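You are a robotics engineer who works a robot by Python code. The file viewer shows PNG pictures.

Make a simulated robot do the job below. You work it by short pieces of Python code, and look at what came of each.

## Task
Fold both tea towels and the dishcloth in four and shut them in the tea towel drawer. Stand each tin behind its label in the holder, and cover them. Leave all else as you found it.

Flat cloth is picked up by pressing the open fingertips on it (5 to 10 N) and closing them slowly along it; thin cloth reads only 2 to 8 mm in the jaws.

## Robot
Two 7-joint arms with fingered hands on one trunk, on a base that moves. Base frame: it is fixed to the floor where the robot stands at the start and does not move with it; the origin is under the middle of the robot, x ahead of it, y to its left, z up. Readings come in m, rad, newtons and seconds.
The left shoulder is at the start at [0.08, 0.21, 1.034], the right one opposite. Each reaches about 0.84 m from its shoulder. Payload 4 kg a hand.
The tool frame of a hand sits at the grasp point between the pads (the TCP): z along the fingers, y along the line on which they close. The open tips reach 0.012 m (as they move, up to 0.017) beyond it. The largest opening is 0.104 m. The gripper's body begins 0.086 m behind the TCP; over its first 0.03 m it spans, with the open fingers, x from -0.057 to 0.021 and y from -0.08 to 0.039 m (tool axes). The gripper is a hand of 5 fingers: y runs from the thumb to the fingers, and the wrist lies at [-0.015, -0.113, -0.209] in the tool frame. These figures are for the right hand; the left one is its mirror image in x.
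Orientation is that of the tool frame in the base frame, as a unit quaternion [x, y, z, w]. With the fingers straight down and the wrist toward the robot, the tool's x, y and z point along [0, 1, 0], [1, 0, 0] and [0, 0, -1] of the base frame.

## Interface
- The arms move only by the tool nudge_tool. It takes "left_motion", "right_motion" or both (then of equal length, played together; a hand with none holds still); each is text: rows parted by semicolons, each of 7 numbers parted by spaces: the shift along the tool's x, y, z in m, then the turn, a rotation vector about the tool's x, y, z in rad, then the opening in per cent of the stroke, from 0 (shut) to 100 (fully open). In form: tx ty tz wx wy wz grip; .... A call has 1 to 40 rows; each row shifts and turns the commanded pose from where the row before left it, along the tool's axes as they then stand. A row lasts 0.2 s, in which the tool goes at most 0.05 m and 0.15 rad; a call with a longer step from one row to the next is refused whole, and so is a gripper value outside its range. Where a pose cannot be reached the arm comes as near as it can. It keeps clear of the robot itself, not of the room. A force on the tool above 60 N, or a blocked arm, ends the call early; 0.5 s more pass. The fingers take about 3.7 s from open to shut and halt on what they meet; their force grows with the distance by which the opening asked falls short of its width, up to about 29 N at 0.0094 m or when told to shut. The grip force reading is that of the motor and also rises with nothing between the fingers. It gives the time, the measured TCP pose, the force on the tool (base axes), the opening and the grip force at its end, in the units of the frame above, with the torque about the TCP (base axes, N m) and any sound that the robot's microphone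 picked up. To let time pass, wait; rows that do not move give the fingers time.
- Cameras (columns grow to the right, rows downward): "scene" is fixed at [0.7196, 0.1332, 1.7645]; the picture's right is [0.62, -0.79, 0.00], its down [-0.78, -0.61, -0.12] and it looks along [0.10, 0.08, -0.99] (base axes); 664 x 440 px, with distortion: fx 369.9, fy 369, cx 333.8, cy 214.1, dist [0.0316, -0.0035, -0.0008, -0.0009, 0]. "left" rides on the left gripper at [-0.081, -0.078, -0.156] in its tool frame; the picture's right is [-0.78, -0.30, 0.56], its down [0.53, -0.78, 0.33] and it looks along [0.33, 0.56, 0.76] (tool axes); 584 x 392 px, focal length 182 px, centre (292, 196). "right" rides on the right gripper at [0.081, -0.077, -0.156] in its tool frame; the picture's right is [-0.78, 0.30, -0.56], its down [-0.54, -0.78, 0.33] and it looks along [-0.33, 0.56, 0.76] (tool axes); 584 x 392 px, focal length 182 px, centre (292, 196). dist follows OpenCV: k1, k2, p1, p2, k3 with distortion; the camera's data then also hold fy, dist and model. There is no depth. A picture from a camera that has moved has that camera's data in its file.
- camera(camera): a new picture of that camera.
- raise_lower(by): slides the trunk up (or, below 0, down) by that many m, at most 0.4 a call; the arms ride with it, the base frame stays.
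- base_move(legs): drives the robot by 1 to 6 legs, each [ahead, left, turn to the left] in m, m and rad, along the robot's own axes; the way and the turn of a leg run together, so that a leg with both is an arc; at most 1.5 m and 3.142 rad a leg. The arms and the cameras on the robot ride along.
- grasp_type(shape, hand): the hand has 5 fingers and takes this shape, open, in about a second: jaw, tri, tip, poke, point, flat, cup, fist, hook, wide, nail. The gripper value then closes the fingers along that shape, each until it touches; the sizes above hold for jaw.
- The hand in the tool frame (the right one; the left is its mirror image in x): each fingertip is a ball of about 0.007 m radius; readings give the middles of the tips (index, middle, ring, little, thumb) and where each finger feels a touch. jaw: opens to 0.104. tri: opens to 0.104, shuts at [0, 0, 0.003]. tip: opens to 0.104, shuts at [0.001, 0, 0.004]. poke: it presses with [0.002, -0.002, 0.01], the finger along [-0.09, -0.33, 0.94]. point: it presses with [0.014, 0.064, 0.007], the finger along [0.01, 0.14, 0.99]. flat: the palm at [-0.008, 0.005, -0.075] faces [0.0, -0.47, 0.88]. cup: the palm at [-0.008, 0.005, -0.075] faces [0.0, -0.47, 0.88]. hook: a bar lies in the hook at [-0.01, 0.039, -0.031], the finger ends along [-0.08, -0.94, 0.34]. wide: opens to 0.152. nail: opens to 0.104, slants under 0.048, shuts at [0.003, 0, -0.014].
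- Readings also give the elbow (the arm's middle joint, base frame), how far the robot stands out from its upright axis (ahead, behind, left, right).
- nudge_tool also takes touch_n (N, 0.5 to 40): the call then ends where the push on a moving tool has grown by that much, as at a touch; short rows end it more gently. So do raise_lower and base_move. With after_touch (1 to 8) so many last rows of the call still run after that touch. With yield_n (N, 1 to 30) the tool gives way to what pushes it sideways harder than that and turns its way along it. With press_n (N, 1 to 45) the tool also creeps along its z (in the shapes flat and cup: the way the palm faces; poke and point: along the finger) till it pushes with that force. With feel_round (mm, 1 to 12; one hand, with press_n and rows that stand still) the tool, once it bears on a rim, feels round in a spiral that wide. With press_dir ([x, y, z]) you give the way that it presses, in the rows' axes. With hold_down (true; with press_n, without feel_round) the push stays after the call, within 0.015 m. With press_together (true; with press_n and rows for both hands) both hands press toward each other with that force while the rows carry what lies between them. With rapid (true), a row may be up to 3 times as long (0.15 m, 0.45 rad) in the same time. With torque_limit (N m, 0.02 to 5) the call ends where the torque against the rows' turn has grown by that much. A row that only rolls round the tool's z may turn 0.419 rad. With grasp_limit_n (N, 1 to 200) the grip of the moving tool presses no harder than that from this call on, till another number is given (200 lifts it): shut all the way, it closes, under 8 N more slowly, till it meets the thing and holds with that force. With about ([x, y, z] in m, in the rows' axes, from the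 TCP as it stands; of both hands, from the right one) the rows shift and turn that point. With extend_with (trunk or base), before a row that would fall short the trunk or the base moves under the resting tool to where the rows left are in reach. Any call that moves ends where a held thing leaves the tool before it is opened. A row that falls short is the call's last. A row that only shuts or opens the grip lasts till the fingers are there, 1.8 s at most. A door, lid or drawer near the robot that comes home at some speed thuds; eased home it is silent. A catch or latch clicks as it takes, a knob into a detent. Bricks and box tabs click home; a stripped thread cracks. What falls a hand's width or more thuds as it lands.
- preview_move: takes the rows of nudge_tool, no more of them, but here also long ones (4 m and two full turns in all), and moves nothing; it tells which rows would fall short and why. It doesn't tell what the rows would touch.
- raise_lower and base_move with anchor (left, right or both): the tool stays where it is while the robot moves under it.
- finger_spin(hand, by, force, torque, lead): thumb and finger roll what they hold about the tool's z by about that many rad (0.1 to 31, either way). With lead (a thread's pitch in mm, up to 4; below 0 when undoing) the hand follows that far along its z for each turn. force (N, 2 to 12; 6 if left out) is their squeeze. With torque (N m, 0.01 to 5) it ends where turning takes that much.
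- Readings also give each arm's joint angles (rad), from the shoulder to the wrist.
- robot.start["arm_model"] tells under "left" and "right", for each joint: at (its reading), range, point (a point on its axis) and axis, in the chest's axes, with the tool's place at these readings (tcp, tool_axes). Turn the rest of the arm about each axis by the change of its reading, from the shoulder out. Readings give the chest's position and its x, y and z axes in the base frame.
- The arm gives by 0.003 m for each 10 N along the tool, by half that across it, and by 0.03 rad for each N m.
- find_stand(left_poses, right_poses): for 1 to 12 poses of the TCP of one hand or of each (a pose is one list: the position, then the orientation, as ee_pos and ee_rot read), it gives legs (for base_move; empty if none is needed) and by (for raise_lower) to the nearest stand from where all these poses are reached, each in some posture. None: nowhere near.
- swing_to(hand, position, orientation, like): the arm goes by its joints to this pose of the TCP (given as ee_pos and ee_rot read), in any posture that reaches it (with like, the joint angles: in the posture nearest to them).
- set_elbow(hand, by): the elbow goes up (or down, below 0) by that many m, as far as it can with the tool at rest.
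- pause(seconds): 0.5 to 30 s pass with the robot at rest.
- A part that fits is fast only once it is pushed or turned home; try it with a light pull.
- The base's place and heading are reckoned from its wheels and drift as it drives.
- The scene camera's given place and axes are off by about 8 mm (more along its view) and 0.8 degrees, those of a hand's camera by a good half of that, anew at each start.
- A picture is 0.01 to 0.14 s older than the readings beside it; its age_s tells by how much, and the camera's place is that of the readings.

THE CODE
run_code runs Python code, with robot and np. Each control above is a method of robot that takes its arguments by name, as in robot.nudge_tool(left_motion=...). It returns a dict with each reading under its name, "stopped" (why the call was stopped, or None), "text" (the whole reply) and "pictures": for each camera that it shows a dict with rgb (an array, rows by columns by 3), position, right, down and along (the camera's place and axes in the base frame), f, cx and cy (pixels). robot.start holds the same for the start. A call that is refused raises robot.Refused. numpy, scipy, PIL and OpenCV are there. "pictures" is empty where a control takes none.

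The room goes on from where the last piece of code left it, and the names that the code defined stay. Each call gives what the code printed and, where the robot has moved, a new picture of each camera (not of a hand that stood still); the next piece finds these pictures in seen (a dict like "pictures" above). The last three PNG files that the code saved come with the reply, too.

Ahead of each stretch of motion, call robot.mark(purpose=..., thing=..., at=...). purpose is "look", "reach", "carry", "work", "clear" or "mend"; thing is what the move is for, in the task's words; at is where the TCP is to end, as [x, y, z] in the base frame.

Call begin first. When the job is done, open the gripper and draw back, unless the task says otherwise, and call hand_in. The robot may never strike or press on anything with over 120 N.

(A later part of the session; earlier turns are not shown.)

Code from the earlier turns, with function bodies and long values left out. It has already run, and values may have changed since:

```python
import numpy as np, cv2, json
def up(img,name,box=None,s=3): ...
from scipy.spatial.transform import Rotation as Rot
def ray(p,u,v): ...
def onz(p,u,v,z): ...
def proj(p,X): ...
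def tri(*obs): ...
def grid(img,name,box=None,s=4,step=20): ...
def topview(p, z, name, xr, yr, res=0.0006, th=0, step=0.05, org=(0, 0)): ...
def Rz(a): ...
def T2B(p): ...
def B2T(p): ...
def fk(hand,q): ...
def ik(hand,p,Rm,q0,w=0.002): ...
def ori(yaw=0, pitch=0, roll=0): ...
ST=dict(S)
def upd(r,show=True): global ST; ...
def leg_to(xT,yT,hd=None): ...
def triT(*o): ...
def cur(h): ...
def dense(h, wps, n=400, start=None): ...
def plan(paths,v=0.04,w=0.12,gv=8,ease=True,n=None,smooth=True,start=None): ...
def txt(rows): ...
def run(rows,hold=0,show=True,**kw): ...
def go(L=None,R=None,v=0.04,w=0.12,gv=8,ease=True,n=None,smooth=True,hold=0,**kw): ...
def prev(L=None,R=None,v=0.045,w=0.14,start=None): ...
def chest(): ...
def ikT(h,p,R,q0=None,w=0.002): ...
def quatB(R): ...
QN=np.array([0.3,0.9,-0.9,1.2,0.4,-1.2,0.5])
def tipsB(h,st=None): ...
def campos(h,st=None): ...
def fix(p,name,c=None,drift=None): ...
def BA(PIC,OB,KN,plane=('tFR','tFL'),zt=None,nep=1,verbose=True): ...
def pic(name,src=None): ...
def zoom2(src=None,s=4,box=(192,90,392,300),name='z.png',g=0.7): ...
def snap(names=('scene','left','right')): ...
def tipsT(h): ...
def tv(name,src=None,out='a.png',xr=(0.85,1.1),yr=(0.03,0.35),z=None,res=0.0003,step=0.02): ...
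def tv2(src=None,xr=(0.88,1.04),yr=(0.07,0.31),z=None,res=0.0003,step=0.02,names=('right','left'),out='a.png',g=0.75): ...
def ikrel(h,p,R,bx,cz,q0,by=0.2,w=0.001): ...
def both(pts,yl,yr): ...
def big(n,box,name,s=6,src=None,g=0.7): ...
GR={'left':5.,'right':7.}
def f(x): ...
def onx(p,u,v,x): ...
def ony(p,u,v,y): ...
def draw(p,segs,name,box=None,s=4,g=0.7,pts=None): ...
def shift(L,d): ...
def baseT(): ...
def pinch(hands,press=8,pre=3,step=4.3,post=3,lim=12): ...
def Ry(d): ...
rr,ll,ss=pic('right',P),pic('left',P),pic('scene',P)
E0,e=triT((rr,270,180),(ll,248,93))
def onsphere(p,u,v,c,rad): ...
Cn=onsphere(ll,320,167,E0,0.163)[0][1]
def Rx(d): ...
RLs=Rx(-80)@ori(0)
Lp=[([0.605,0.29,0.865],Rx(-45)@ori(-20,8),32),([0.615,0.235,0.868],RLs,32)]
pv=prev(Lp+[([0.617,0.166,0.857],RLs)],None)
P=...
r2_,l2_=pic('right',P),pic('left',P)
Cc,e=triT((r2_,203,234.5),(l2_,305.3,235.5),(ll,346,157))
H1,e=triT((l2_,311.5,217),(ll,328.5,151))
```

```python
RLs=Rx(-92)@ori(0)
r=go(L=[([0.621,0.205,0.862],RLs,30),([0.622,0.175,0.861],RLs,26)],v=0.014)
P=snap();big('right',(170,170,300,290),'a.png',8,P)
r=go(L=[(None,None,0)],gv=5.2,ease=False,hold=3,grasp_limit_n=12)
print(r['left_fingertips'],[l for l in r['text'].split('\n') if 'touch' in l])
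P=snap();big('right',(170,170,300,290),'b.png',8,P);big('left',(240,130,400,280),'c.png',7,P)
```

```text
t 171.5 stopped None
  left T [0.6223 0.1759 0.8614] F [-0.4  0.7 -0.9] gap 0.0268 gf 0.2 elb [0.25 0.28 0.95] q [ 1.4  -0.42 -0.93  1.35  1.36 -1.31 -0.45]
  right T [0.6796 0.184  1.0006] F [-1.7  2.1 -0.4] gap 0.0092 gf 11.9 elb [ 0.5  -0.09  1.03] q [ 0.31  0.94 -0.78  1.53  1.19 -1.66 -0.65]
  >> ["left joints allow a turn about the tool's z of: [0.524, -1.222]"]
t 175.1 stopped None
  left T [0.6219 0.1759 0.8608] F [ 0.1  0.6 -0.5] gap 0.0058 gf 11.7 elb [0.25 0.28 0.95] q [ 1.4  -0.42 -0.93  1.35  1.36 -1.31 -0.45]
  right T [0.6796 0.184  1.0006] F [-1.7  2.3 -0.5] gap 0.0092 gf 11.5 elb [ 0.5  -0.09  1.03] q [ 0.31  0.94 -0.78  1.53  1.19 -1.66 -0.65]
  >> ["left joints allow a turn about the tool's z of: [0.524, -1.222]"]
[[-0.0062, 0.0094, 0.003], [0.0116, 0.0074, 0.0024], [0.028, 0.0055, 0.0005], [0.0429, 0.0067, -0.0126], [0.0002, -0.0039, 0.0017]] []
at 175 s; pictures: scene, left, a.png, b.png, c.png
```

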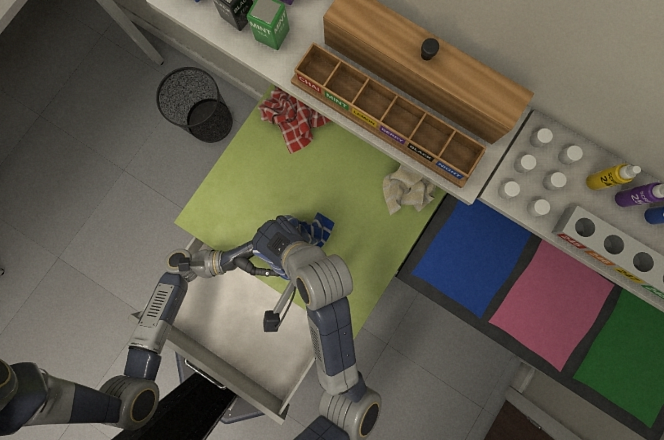

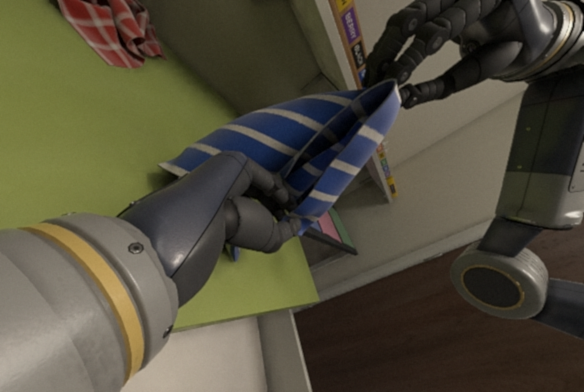

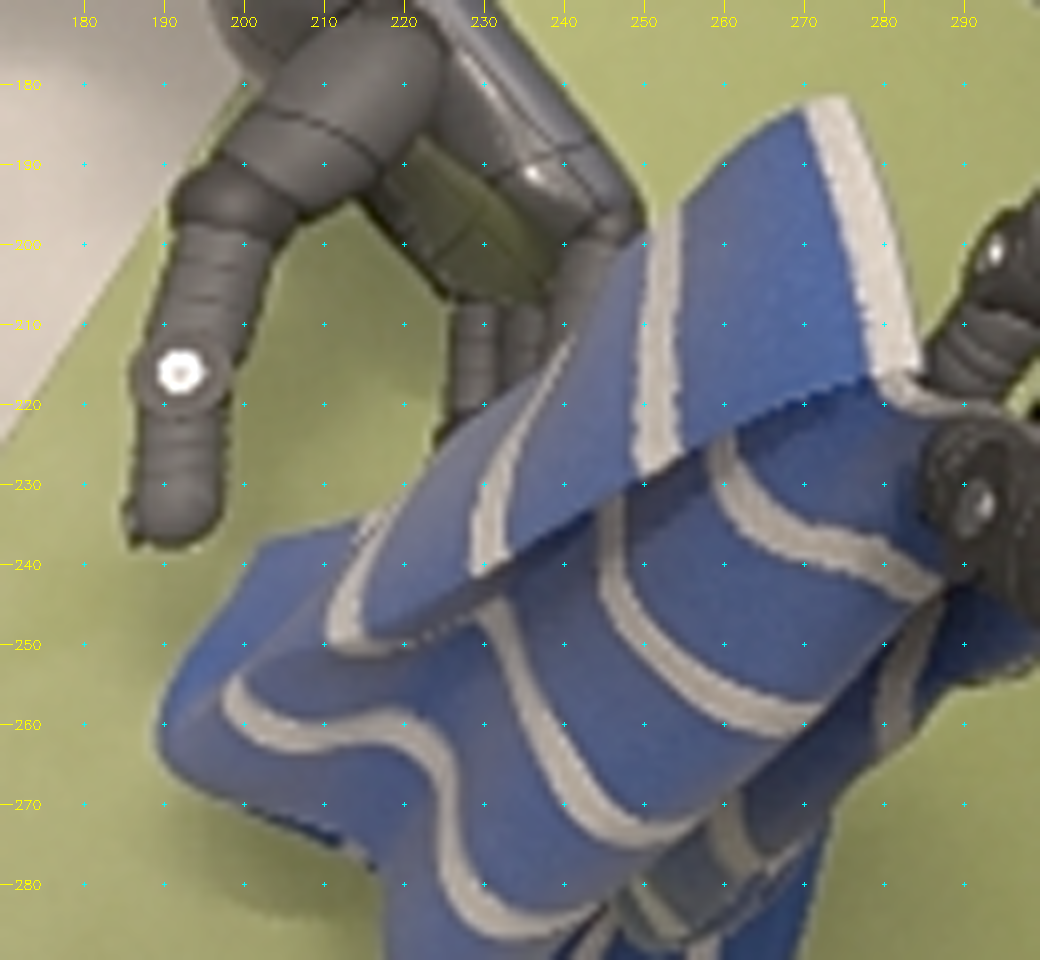

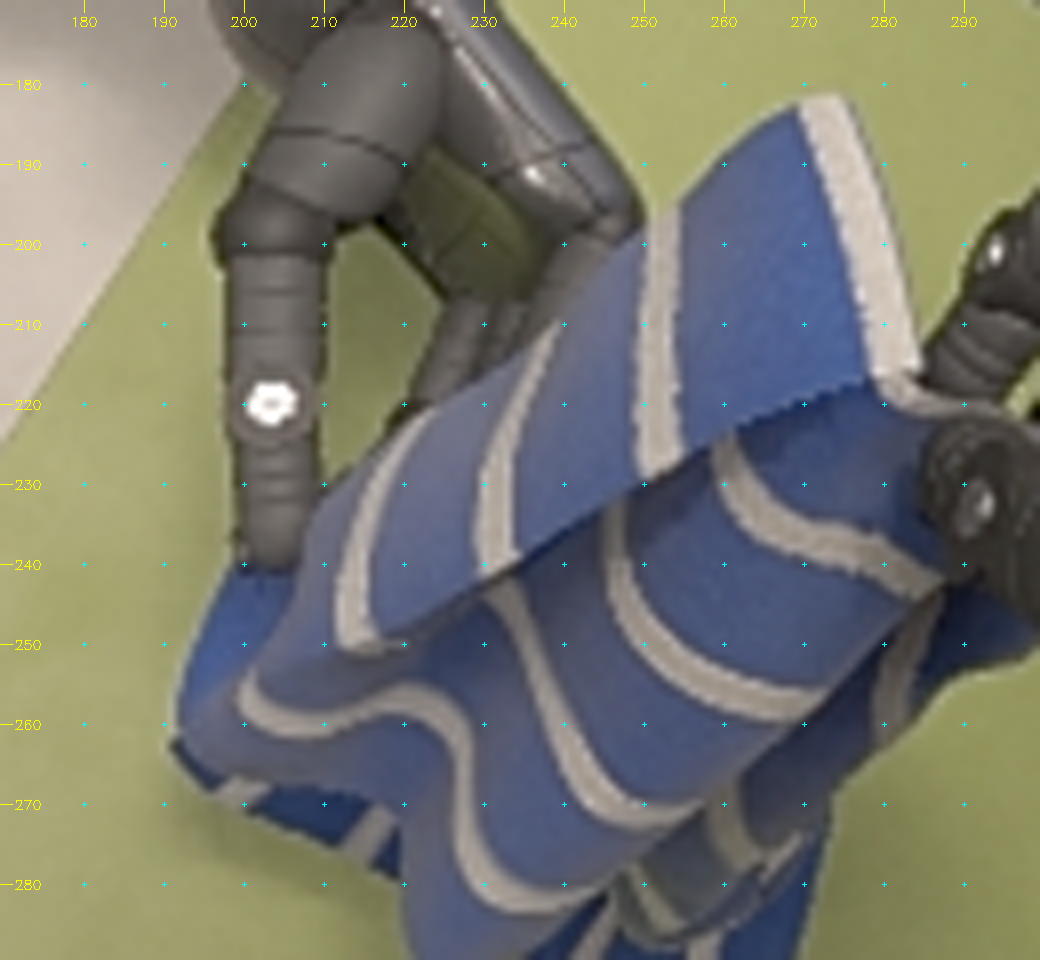

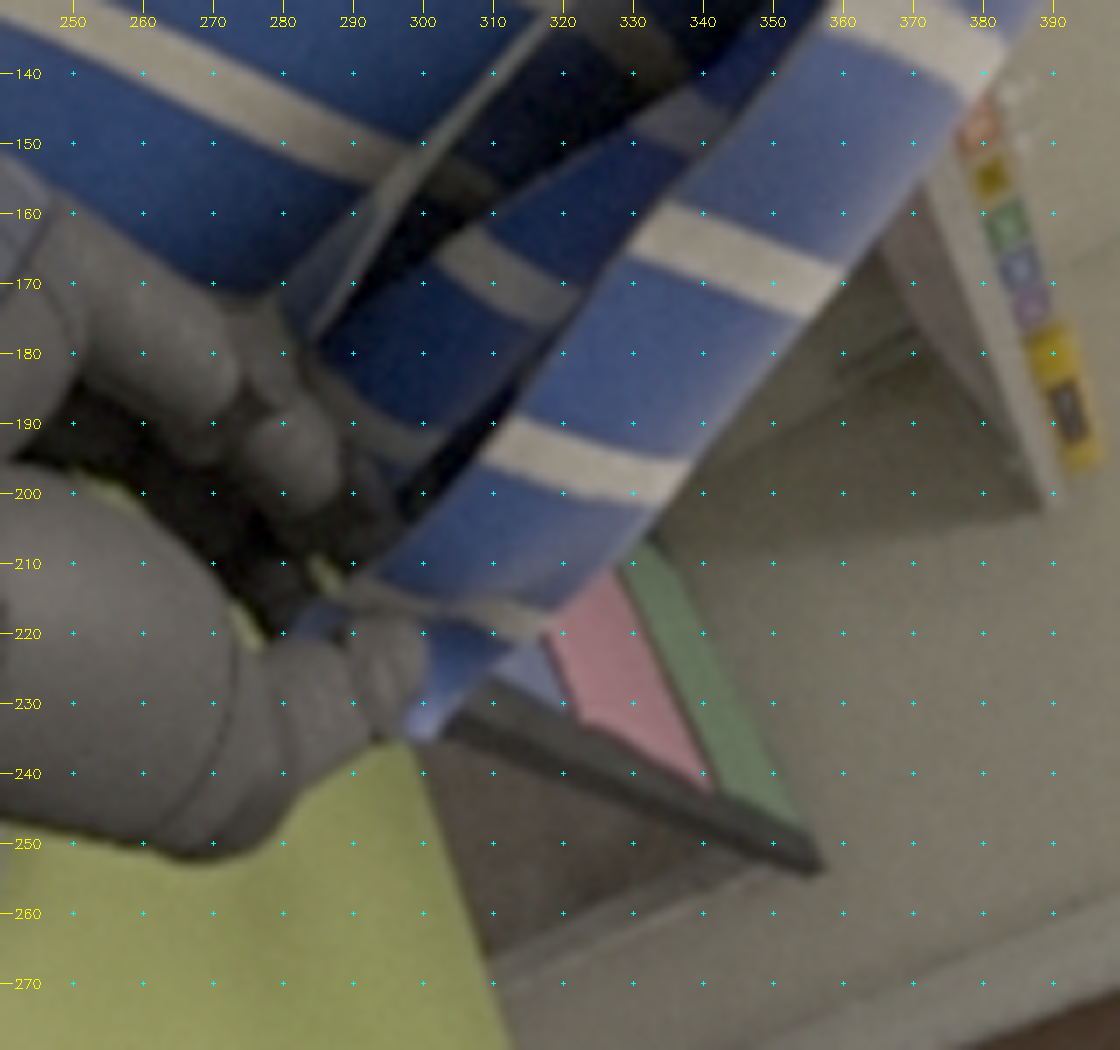

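```python
r=go(L=[([0.622,0.225,0.875],Rx(-80)@ori(0)),([0.63,0.275,0.915],Rx(-55)@ori(0,5))],v=0.022)
GR['right']=9.
Lp=[([0.635,0.28,0.935],Rx(-45)@ori(0,6)),([0.645,0.29,1.0],Rx(-20)@ori(0,10)),([0.65,0.29,1.07],ori(0,15))]
Rp=[([0.68,0.183,1.005],None,32),([0.68,0.11,1.02],ori(65),32),([0.65,0.06,0.93],Rx(35)@ori(25),32)]
pv=prev(Lp,Rp)
if 'every row' in pv['text']:
    r=go(L=Lp,R=Rp,v=0.03,gv=5.5)
    r=upd(robot.raise_lower(by=0.13,anchor='right'))
    P=snap();big('right',(100,0,420,300),'a.png',4,P);big('left',(200,130,480,392),'b.png',4.5,P)
```

```text
t 177.3 stopped None
  left T [0.6302 0.2753 0.9157] F [ 0.1  0.2 -0.5] gap 0.0058 gf 11.6 elb [0.24 0.31 0.94] q [ 1.26 -0.32 -0.87  1.98  0.81 -1.32 -0.11]
  right T [0.6797 0.1842 1.0006] F [-1.7  2.2 -0.4] gap 0.0092 gf 11.8 elb [ 0.5  -0.09  1.03] q [ 0.31  0.94 -0.78  1.53  1.19 -1.66 -0.65]
  >> ["left joints allow a turn about the tool's z of: [3.316, -1.047]"]
every row is in reach
left fingertips at the last pose, as now bent (base frame): [[0.632, 0.341, 1.069], [0.628, 0.358, 1.069], [0.625, 0.375, 1.071], [0.622, 0.389, 1.082], [0.618, 0.346, 1.067]]
right fingertips at the last pose, as now bent (base frame): [[0.648, 0.129, 0.933], [0.655, 0.115, 0.924], [0.661, 0.101, 0.916], [0.672, 0.085, 0.919], [0.639, 0.118, 0.929]]
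t 181.4 stopped None
  left T [0.6505 0.29   1.0691] F [-0.5  1.  -0.4] gap 0.0058 gf 11.8 elb [0.49 0.53 1.04] q [ 0.44  0.94 -1.08  2.24  0.25 -1.96  0.94]
  right T [0.6495 0.0612 0.9293] F [-1.   3.1  2.2] gap 0.0329 gf 0.1 elb [ 0.29 -0.04  0.92] q [ 0.87  0.15 -0.56  1.87  1.   -1.46 -0.35]
  >> ["left joints allow a turn about the tool's z of: [4.363, 0.0]", "right joints allow a turn about the tool's z of: [1.571, -2.967]"]
t 184.0 stopped None
  left T [0.6497 0.2902 1.1989] F [-2.   2.3  0. ] gap 0.0058 gf 12.2 elb [0.49 0.53 1.17] q [ 0.44  0.94 -1.08  2.24  0.25 -1.96  0.94]
  right T [0.6494 0.0607 0.9288] F [-0.1  2.2  1.5] gap 0.0329 gf 0.1 elb [ 0.27 -0.01  1.05] q [ 0.94  0.01 -0.59  1.53  1.03 -1.26 -0.77]
at 185 s; pictures: scene, right, left, a.png, b.png
```

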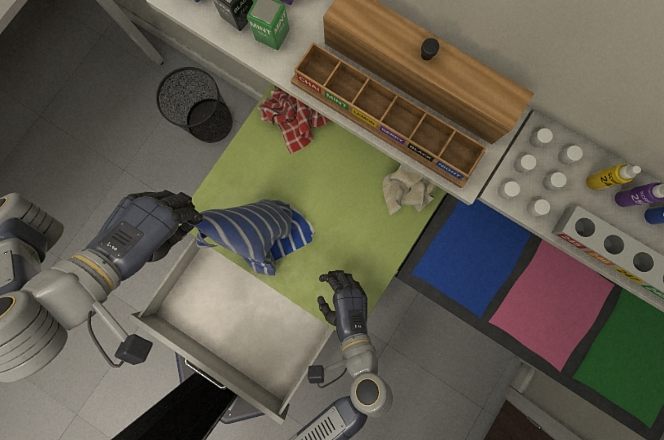

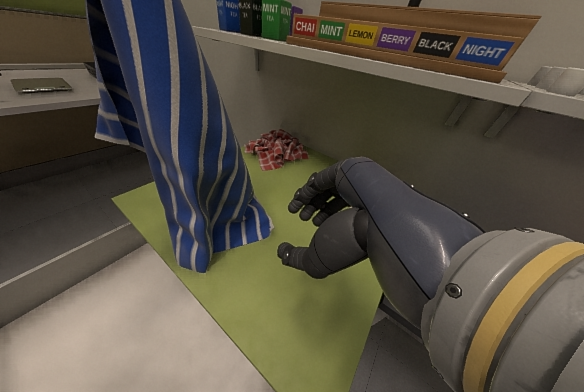

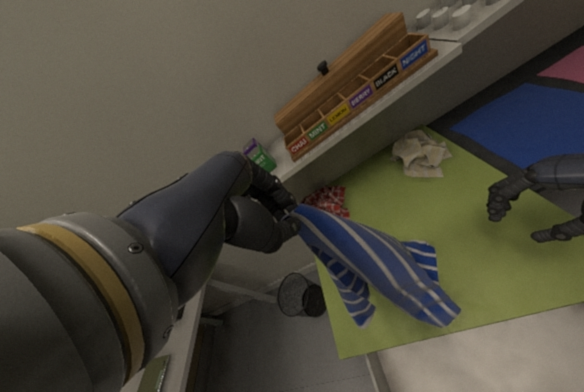

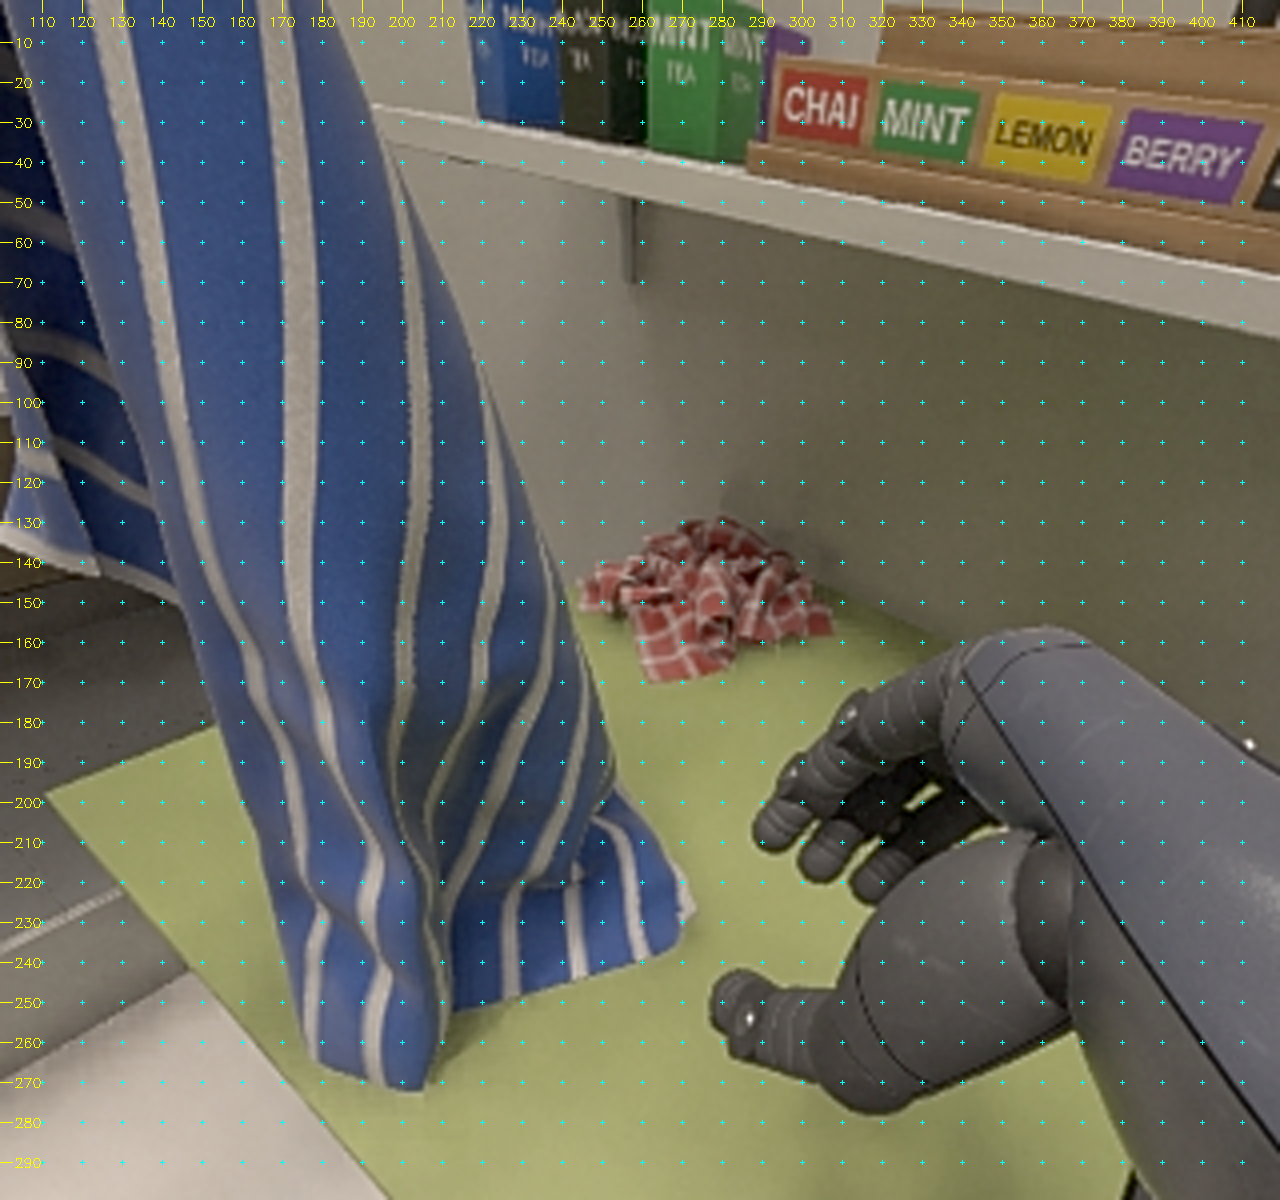

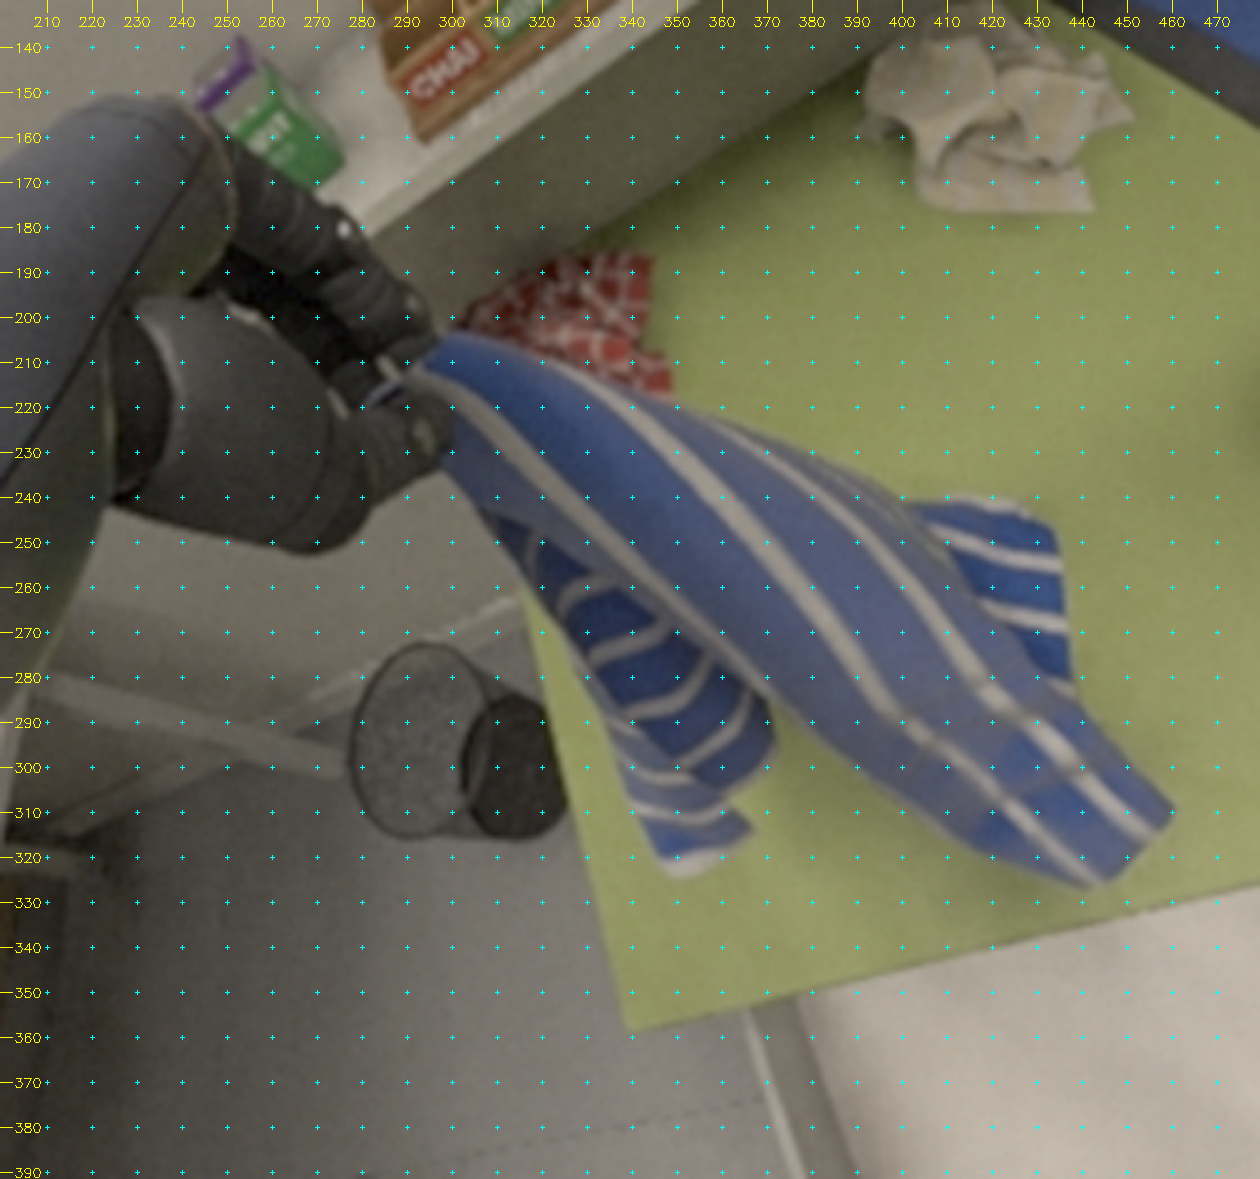

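```python
rr,ll,ss=pic('right',P),pic('left',P),pic('scene',P)
big('right',(70,40,190,170),'a.png',9,P,g=0.55);big('left',(300,230,400,335),'b.png',11,P,g=0.55);big('scene',(180,185,330,290),'c.png',9,P,g=0.55)
print('corner',triT((rr,124,143.5),(ll,367,314)));print('crease',triT((rr,98,134),(ll,349,324)))
print('bottom near',triT((rr,203,272),(ll,461,310)))
```

```text
corner (array([0.6056, 0.3319, 0.9321]), [0.0021, 0.0021])
crease (array([0.5948, 0.3698, 0.9376]), [0.0022, 0.0022])
bottom near (array([0.5929, 0.1912, 0.7447]), [0.001, 0.001])
at 185 s; pictures: a.png, b.png, c.png
```

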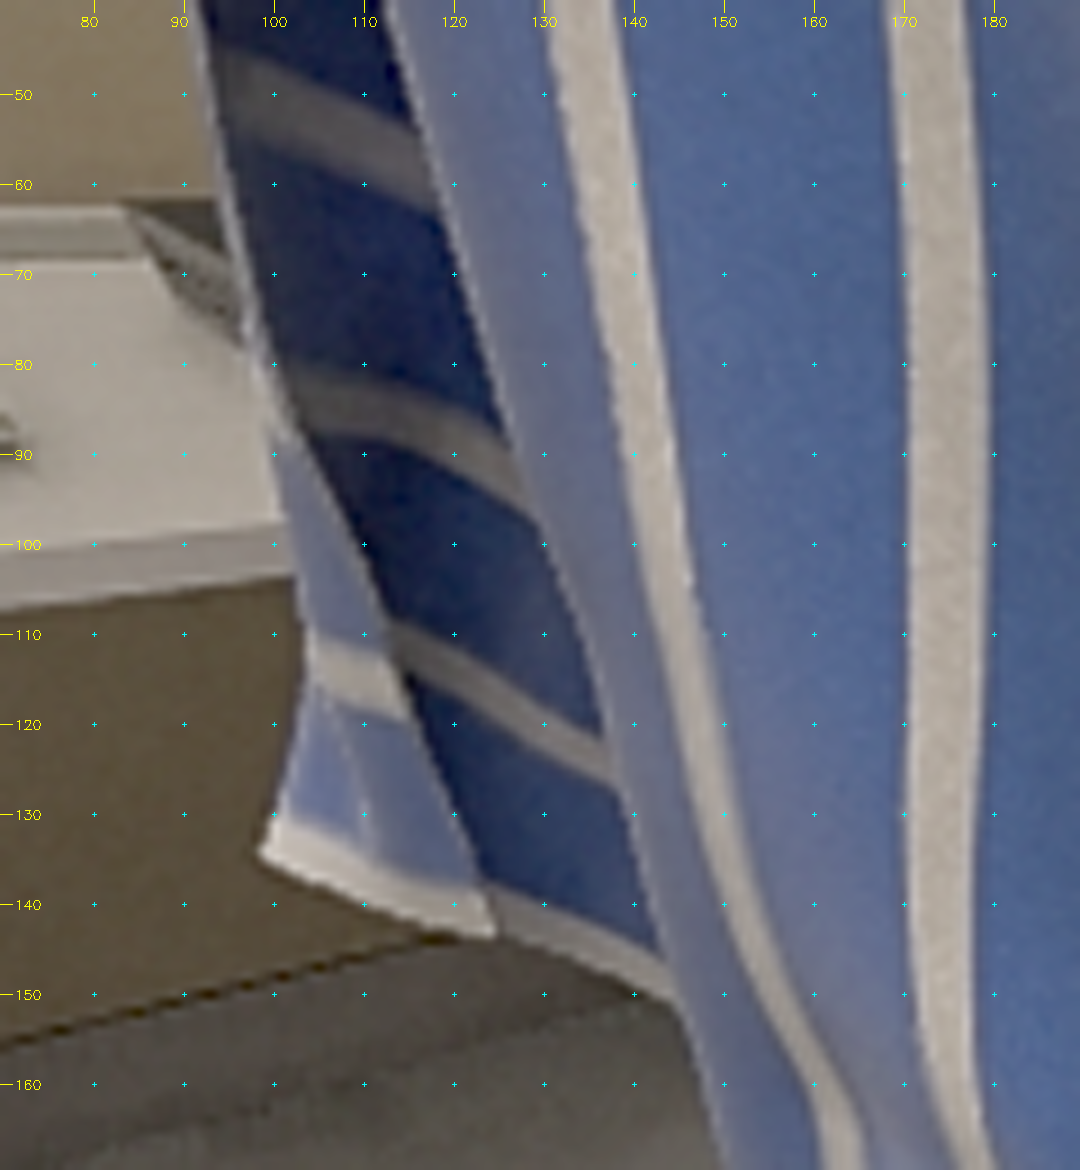

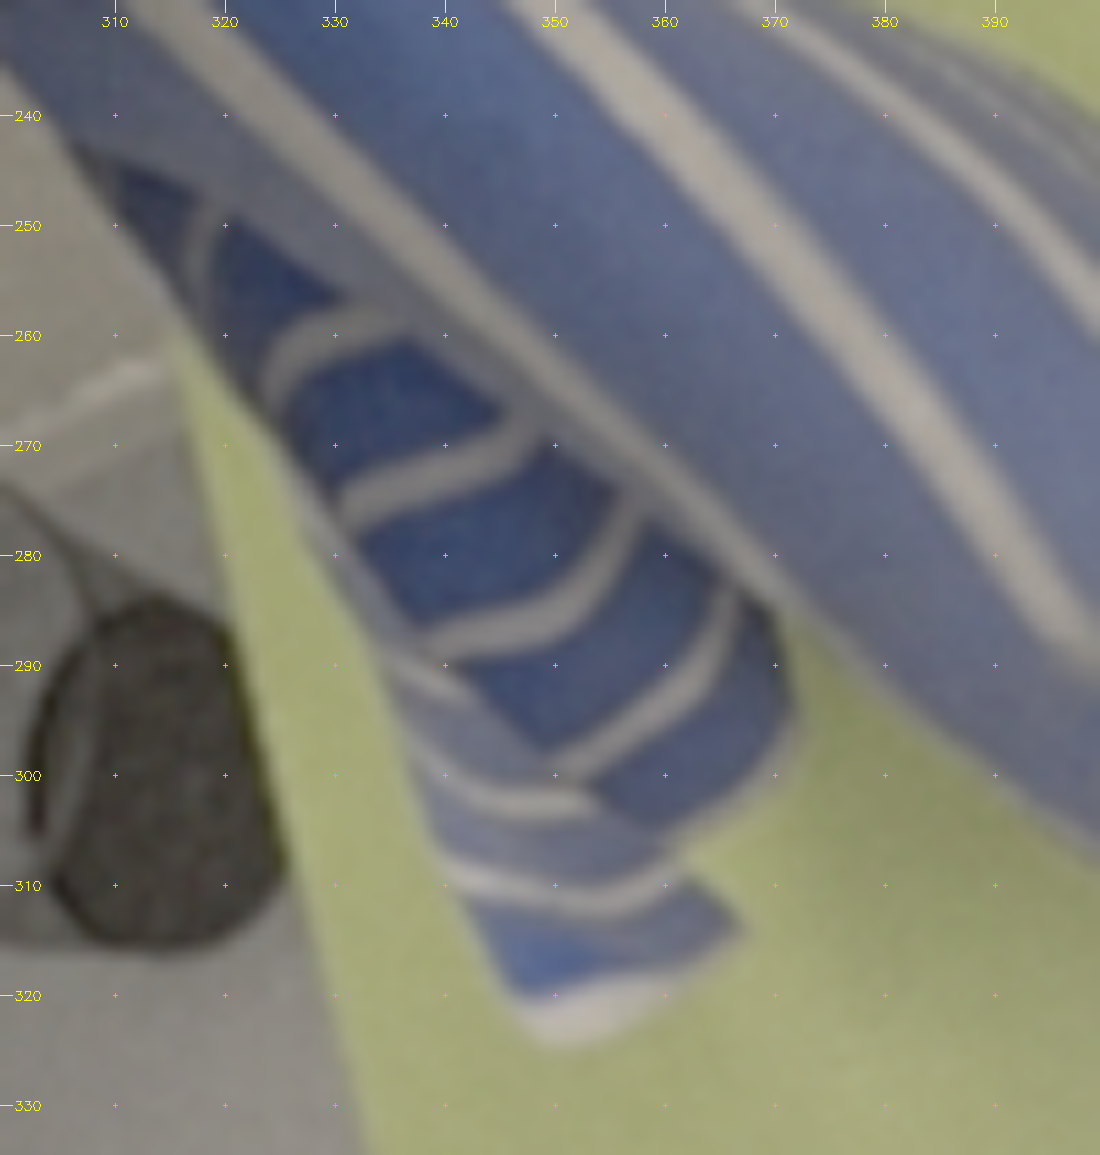

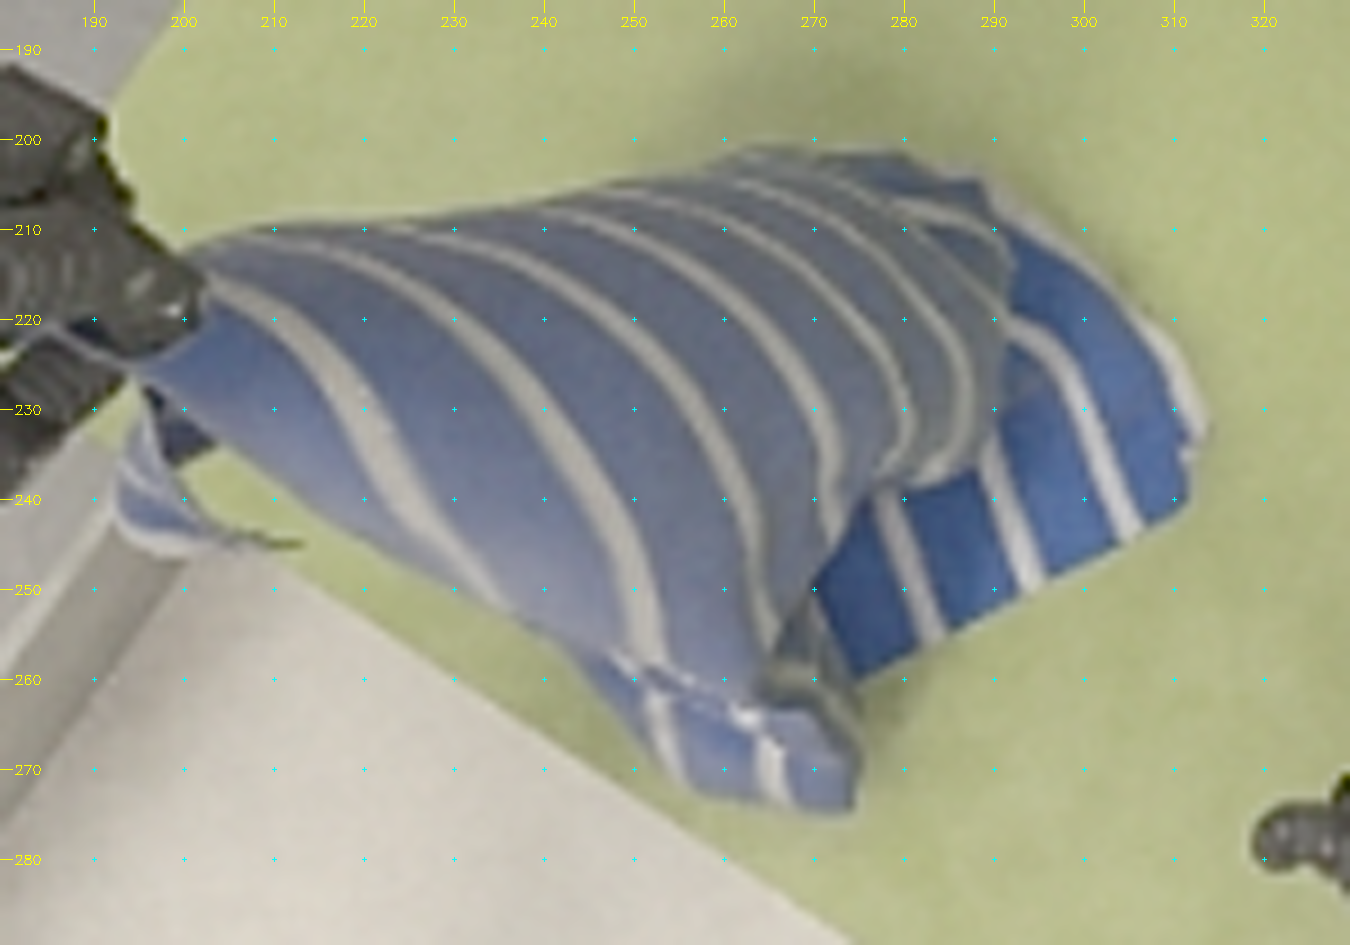

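```python
import inspect
P=snap()
print(cur('left'),cur('right'),baseT())
from PIL import Image
for k in ['scene','left','right']:
    im=Image.fromarray(P[k]['rgb']); im=im.resize((im.width*2,im.height*2),Image.BICUBIC); im.save(f'/tmp/{k}.png')
```

```text
(array([0.6497, 0.2902, 1.1989]), array([[ 0.0047,  0.9672,  0.254 ],
       [ 1.    , -0.0036, -0.0048],
       [-0.0037,  0.254 , -0.9672]])) (array([0.6494, 0.0607, 0.9288]), array([[-0.4172,  0.9088,  0.0034],
       [ 0.7434,  0.3391,  0.5765],
       [ 0.5228,  0.243 , -0.8171]])) (array([0.2025, 0.1992]), np.float64(-0.31003363936131995))
at 188 s; pictures: scene.png, left.png, right.png
```

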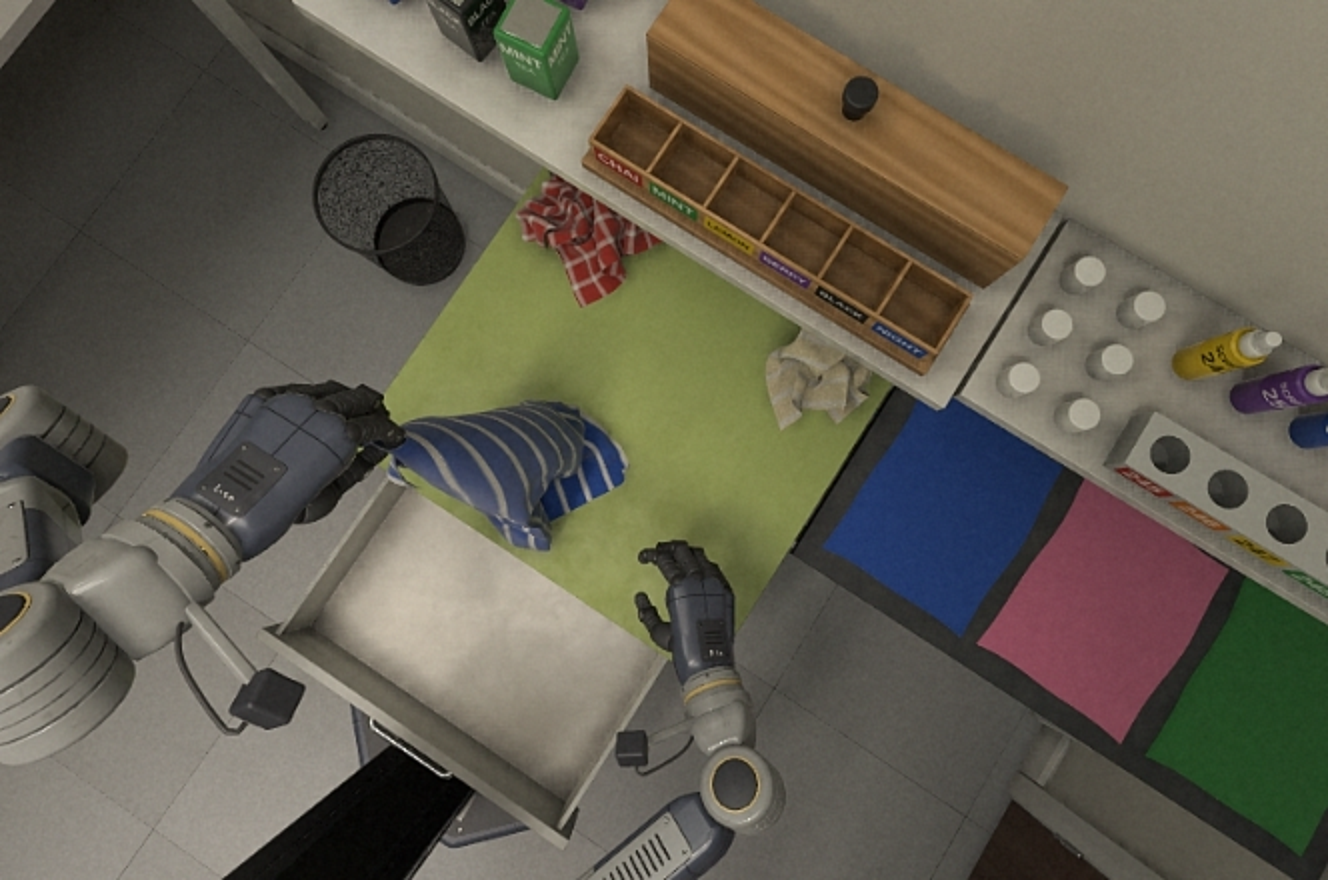

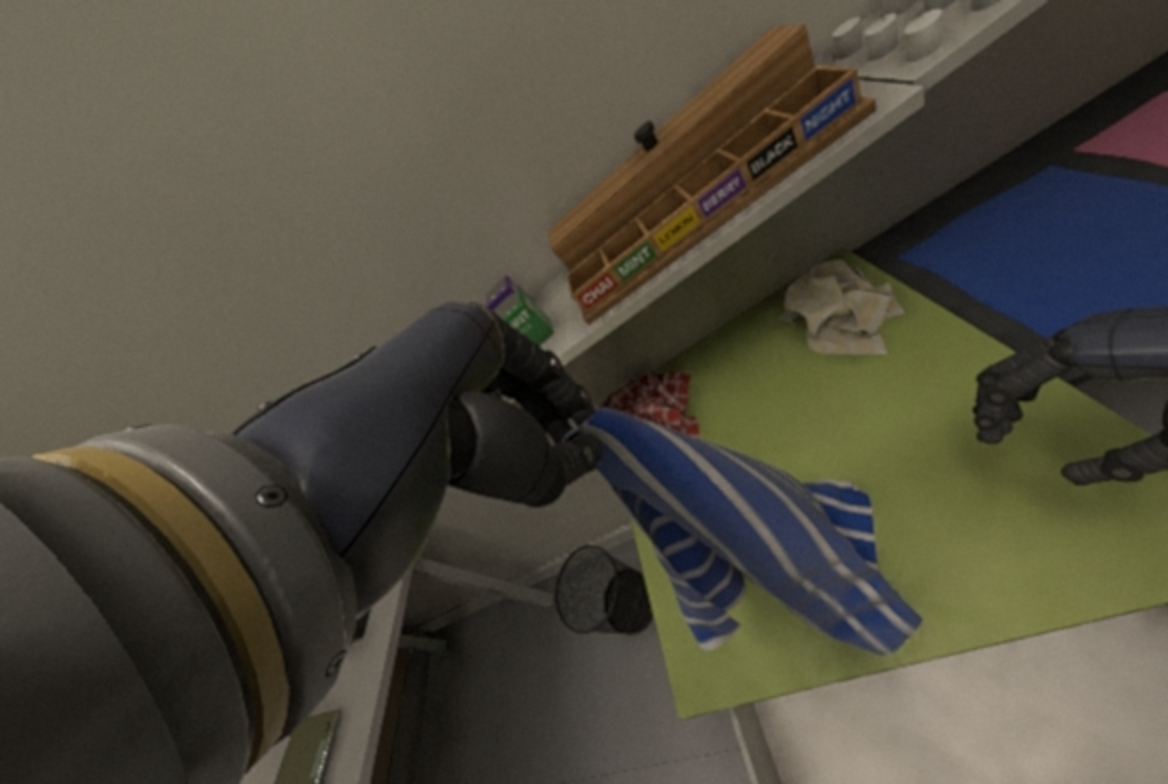

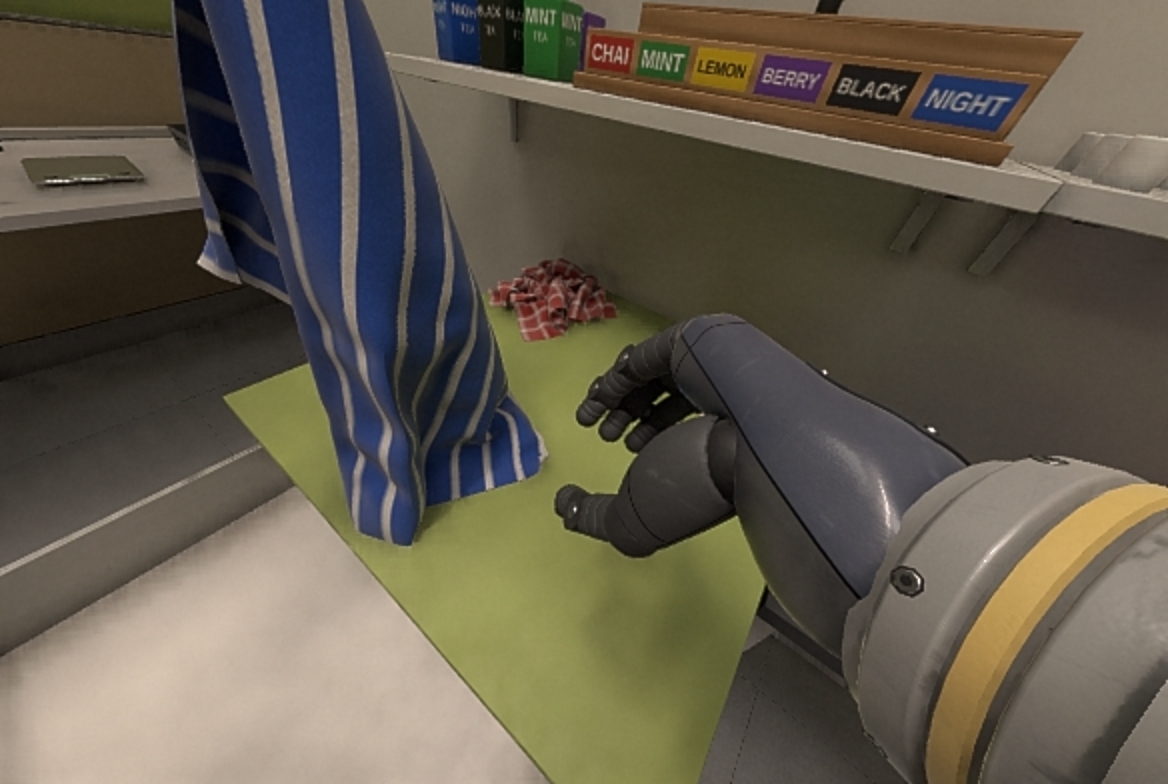

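```python
big('right',(80,60,180,190),'/tmp/a.png',s=7,src=P)
big('left',(290,190,400,340),'/tmp/b.png',s=7,src=P)
big('scene',(170,180,330,290),'/tmp/c.png',s=7,src=P)
print(ST.keys() if isinstance(ST,dict) else type(ST))
print(QN)
```

```text
dict_keys(['stopped', 'text', 't', 'left_ee_pos', 'left_ee_rot', 'left_wrist_force', 'left_torque', 'left_finger_gap', 'left_finger_force', 'left_shape', 'left_fingertips', 'left_joint angles', 'left_elbow', 'right_ee_pos', 'right_ee_rot', 'right_wrist_force', 'right_torque', 'right_finger_gap', 'right_finger_force', 'right_shape', 'right_fingertips', 'right_joint angles', 'right_elbow', 'trunk travel left (down, up)', 'robot x, y, heading', 'stands out', 'chest position', 'chest axes', 'pictures', 'arm_model', "left joints allow a turn about the tool's z of", "right joints allow a turn about the tool's z of", 'stopped in row 5 (right hand)', 'left_mean force', 'right_mean force', 'stopped in row 10 (left hand)', 'right_touch', 'stopped in row 5 (left hand)', 'stopped in row 6 (right hand)'])
[ 0.3  0.9 -0.9  1.2  0.4 -1.2  0.5]
at 188 s; pictures: a.png, b.png, c.png
```

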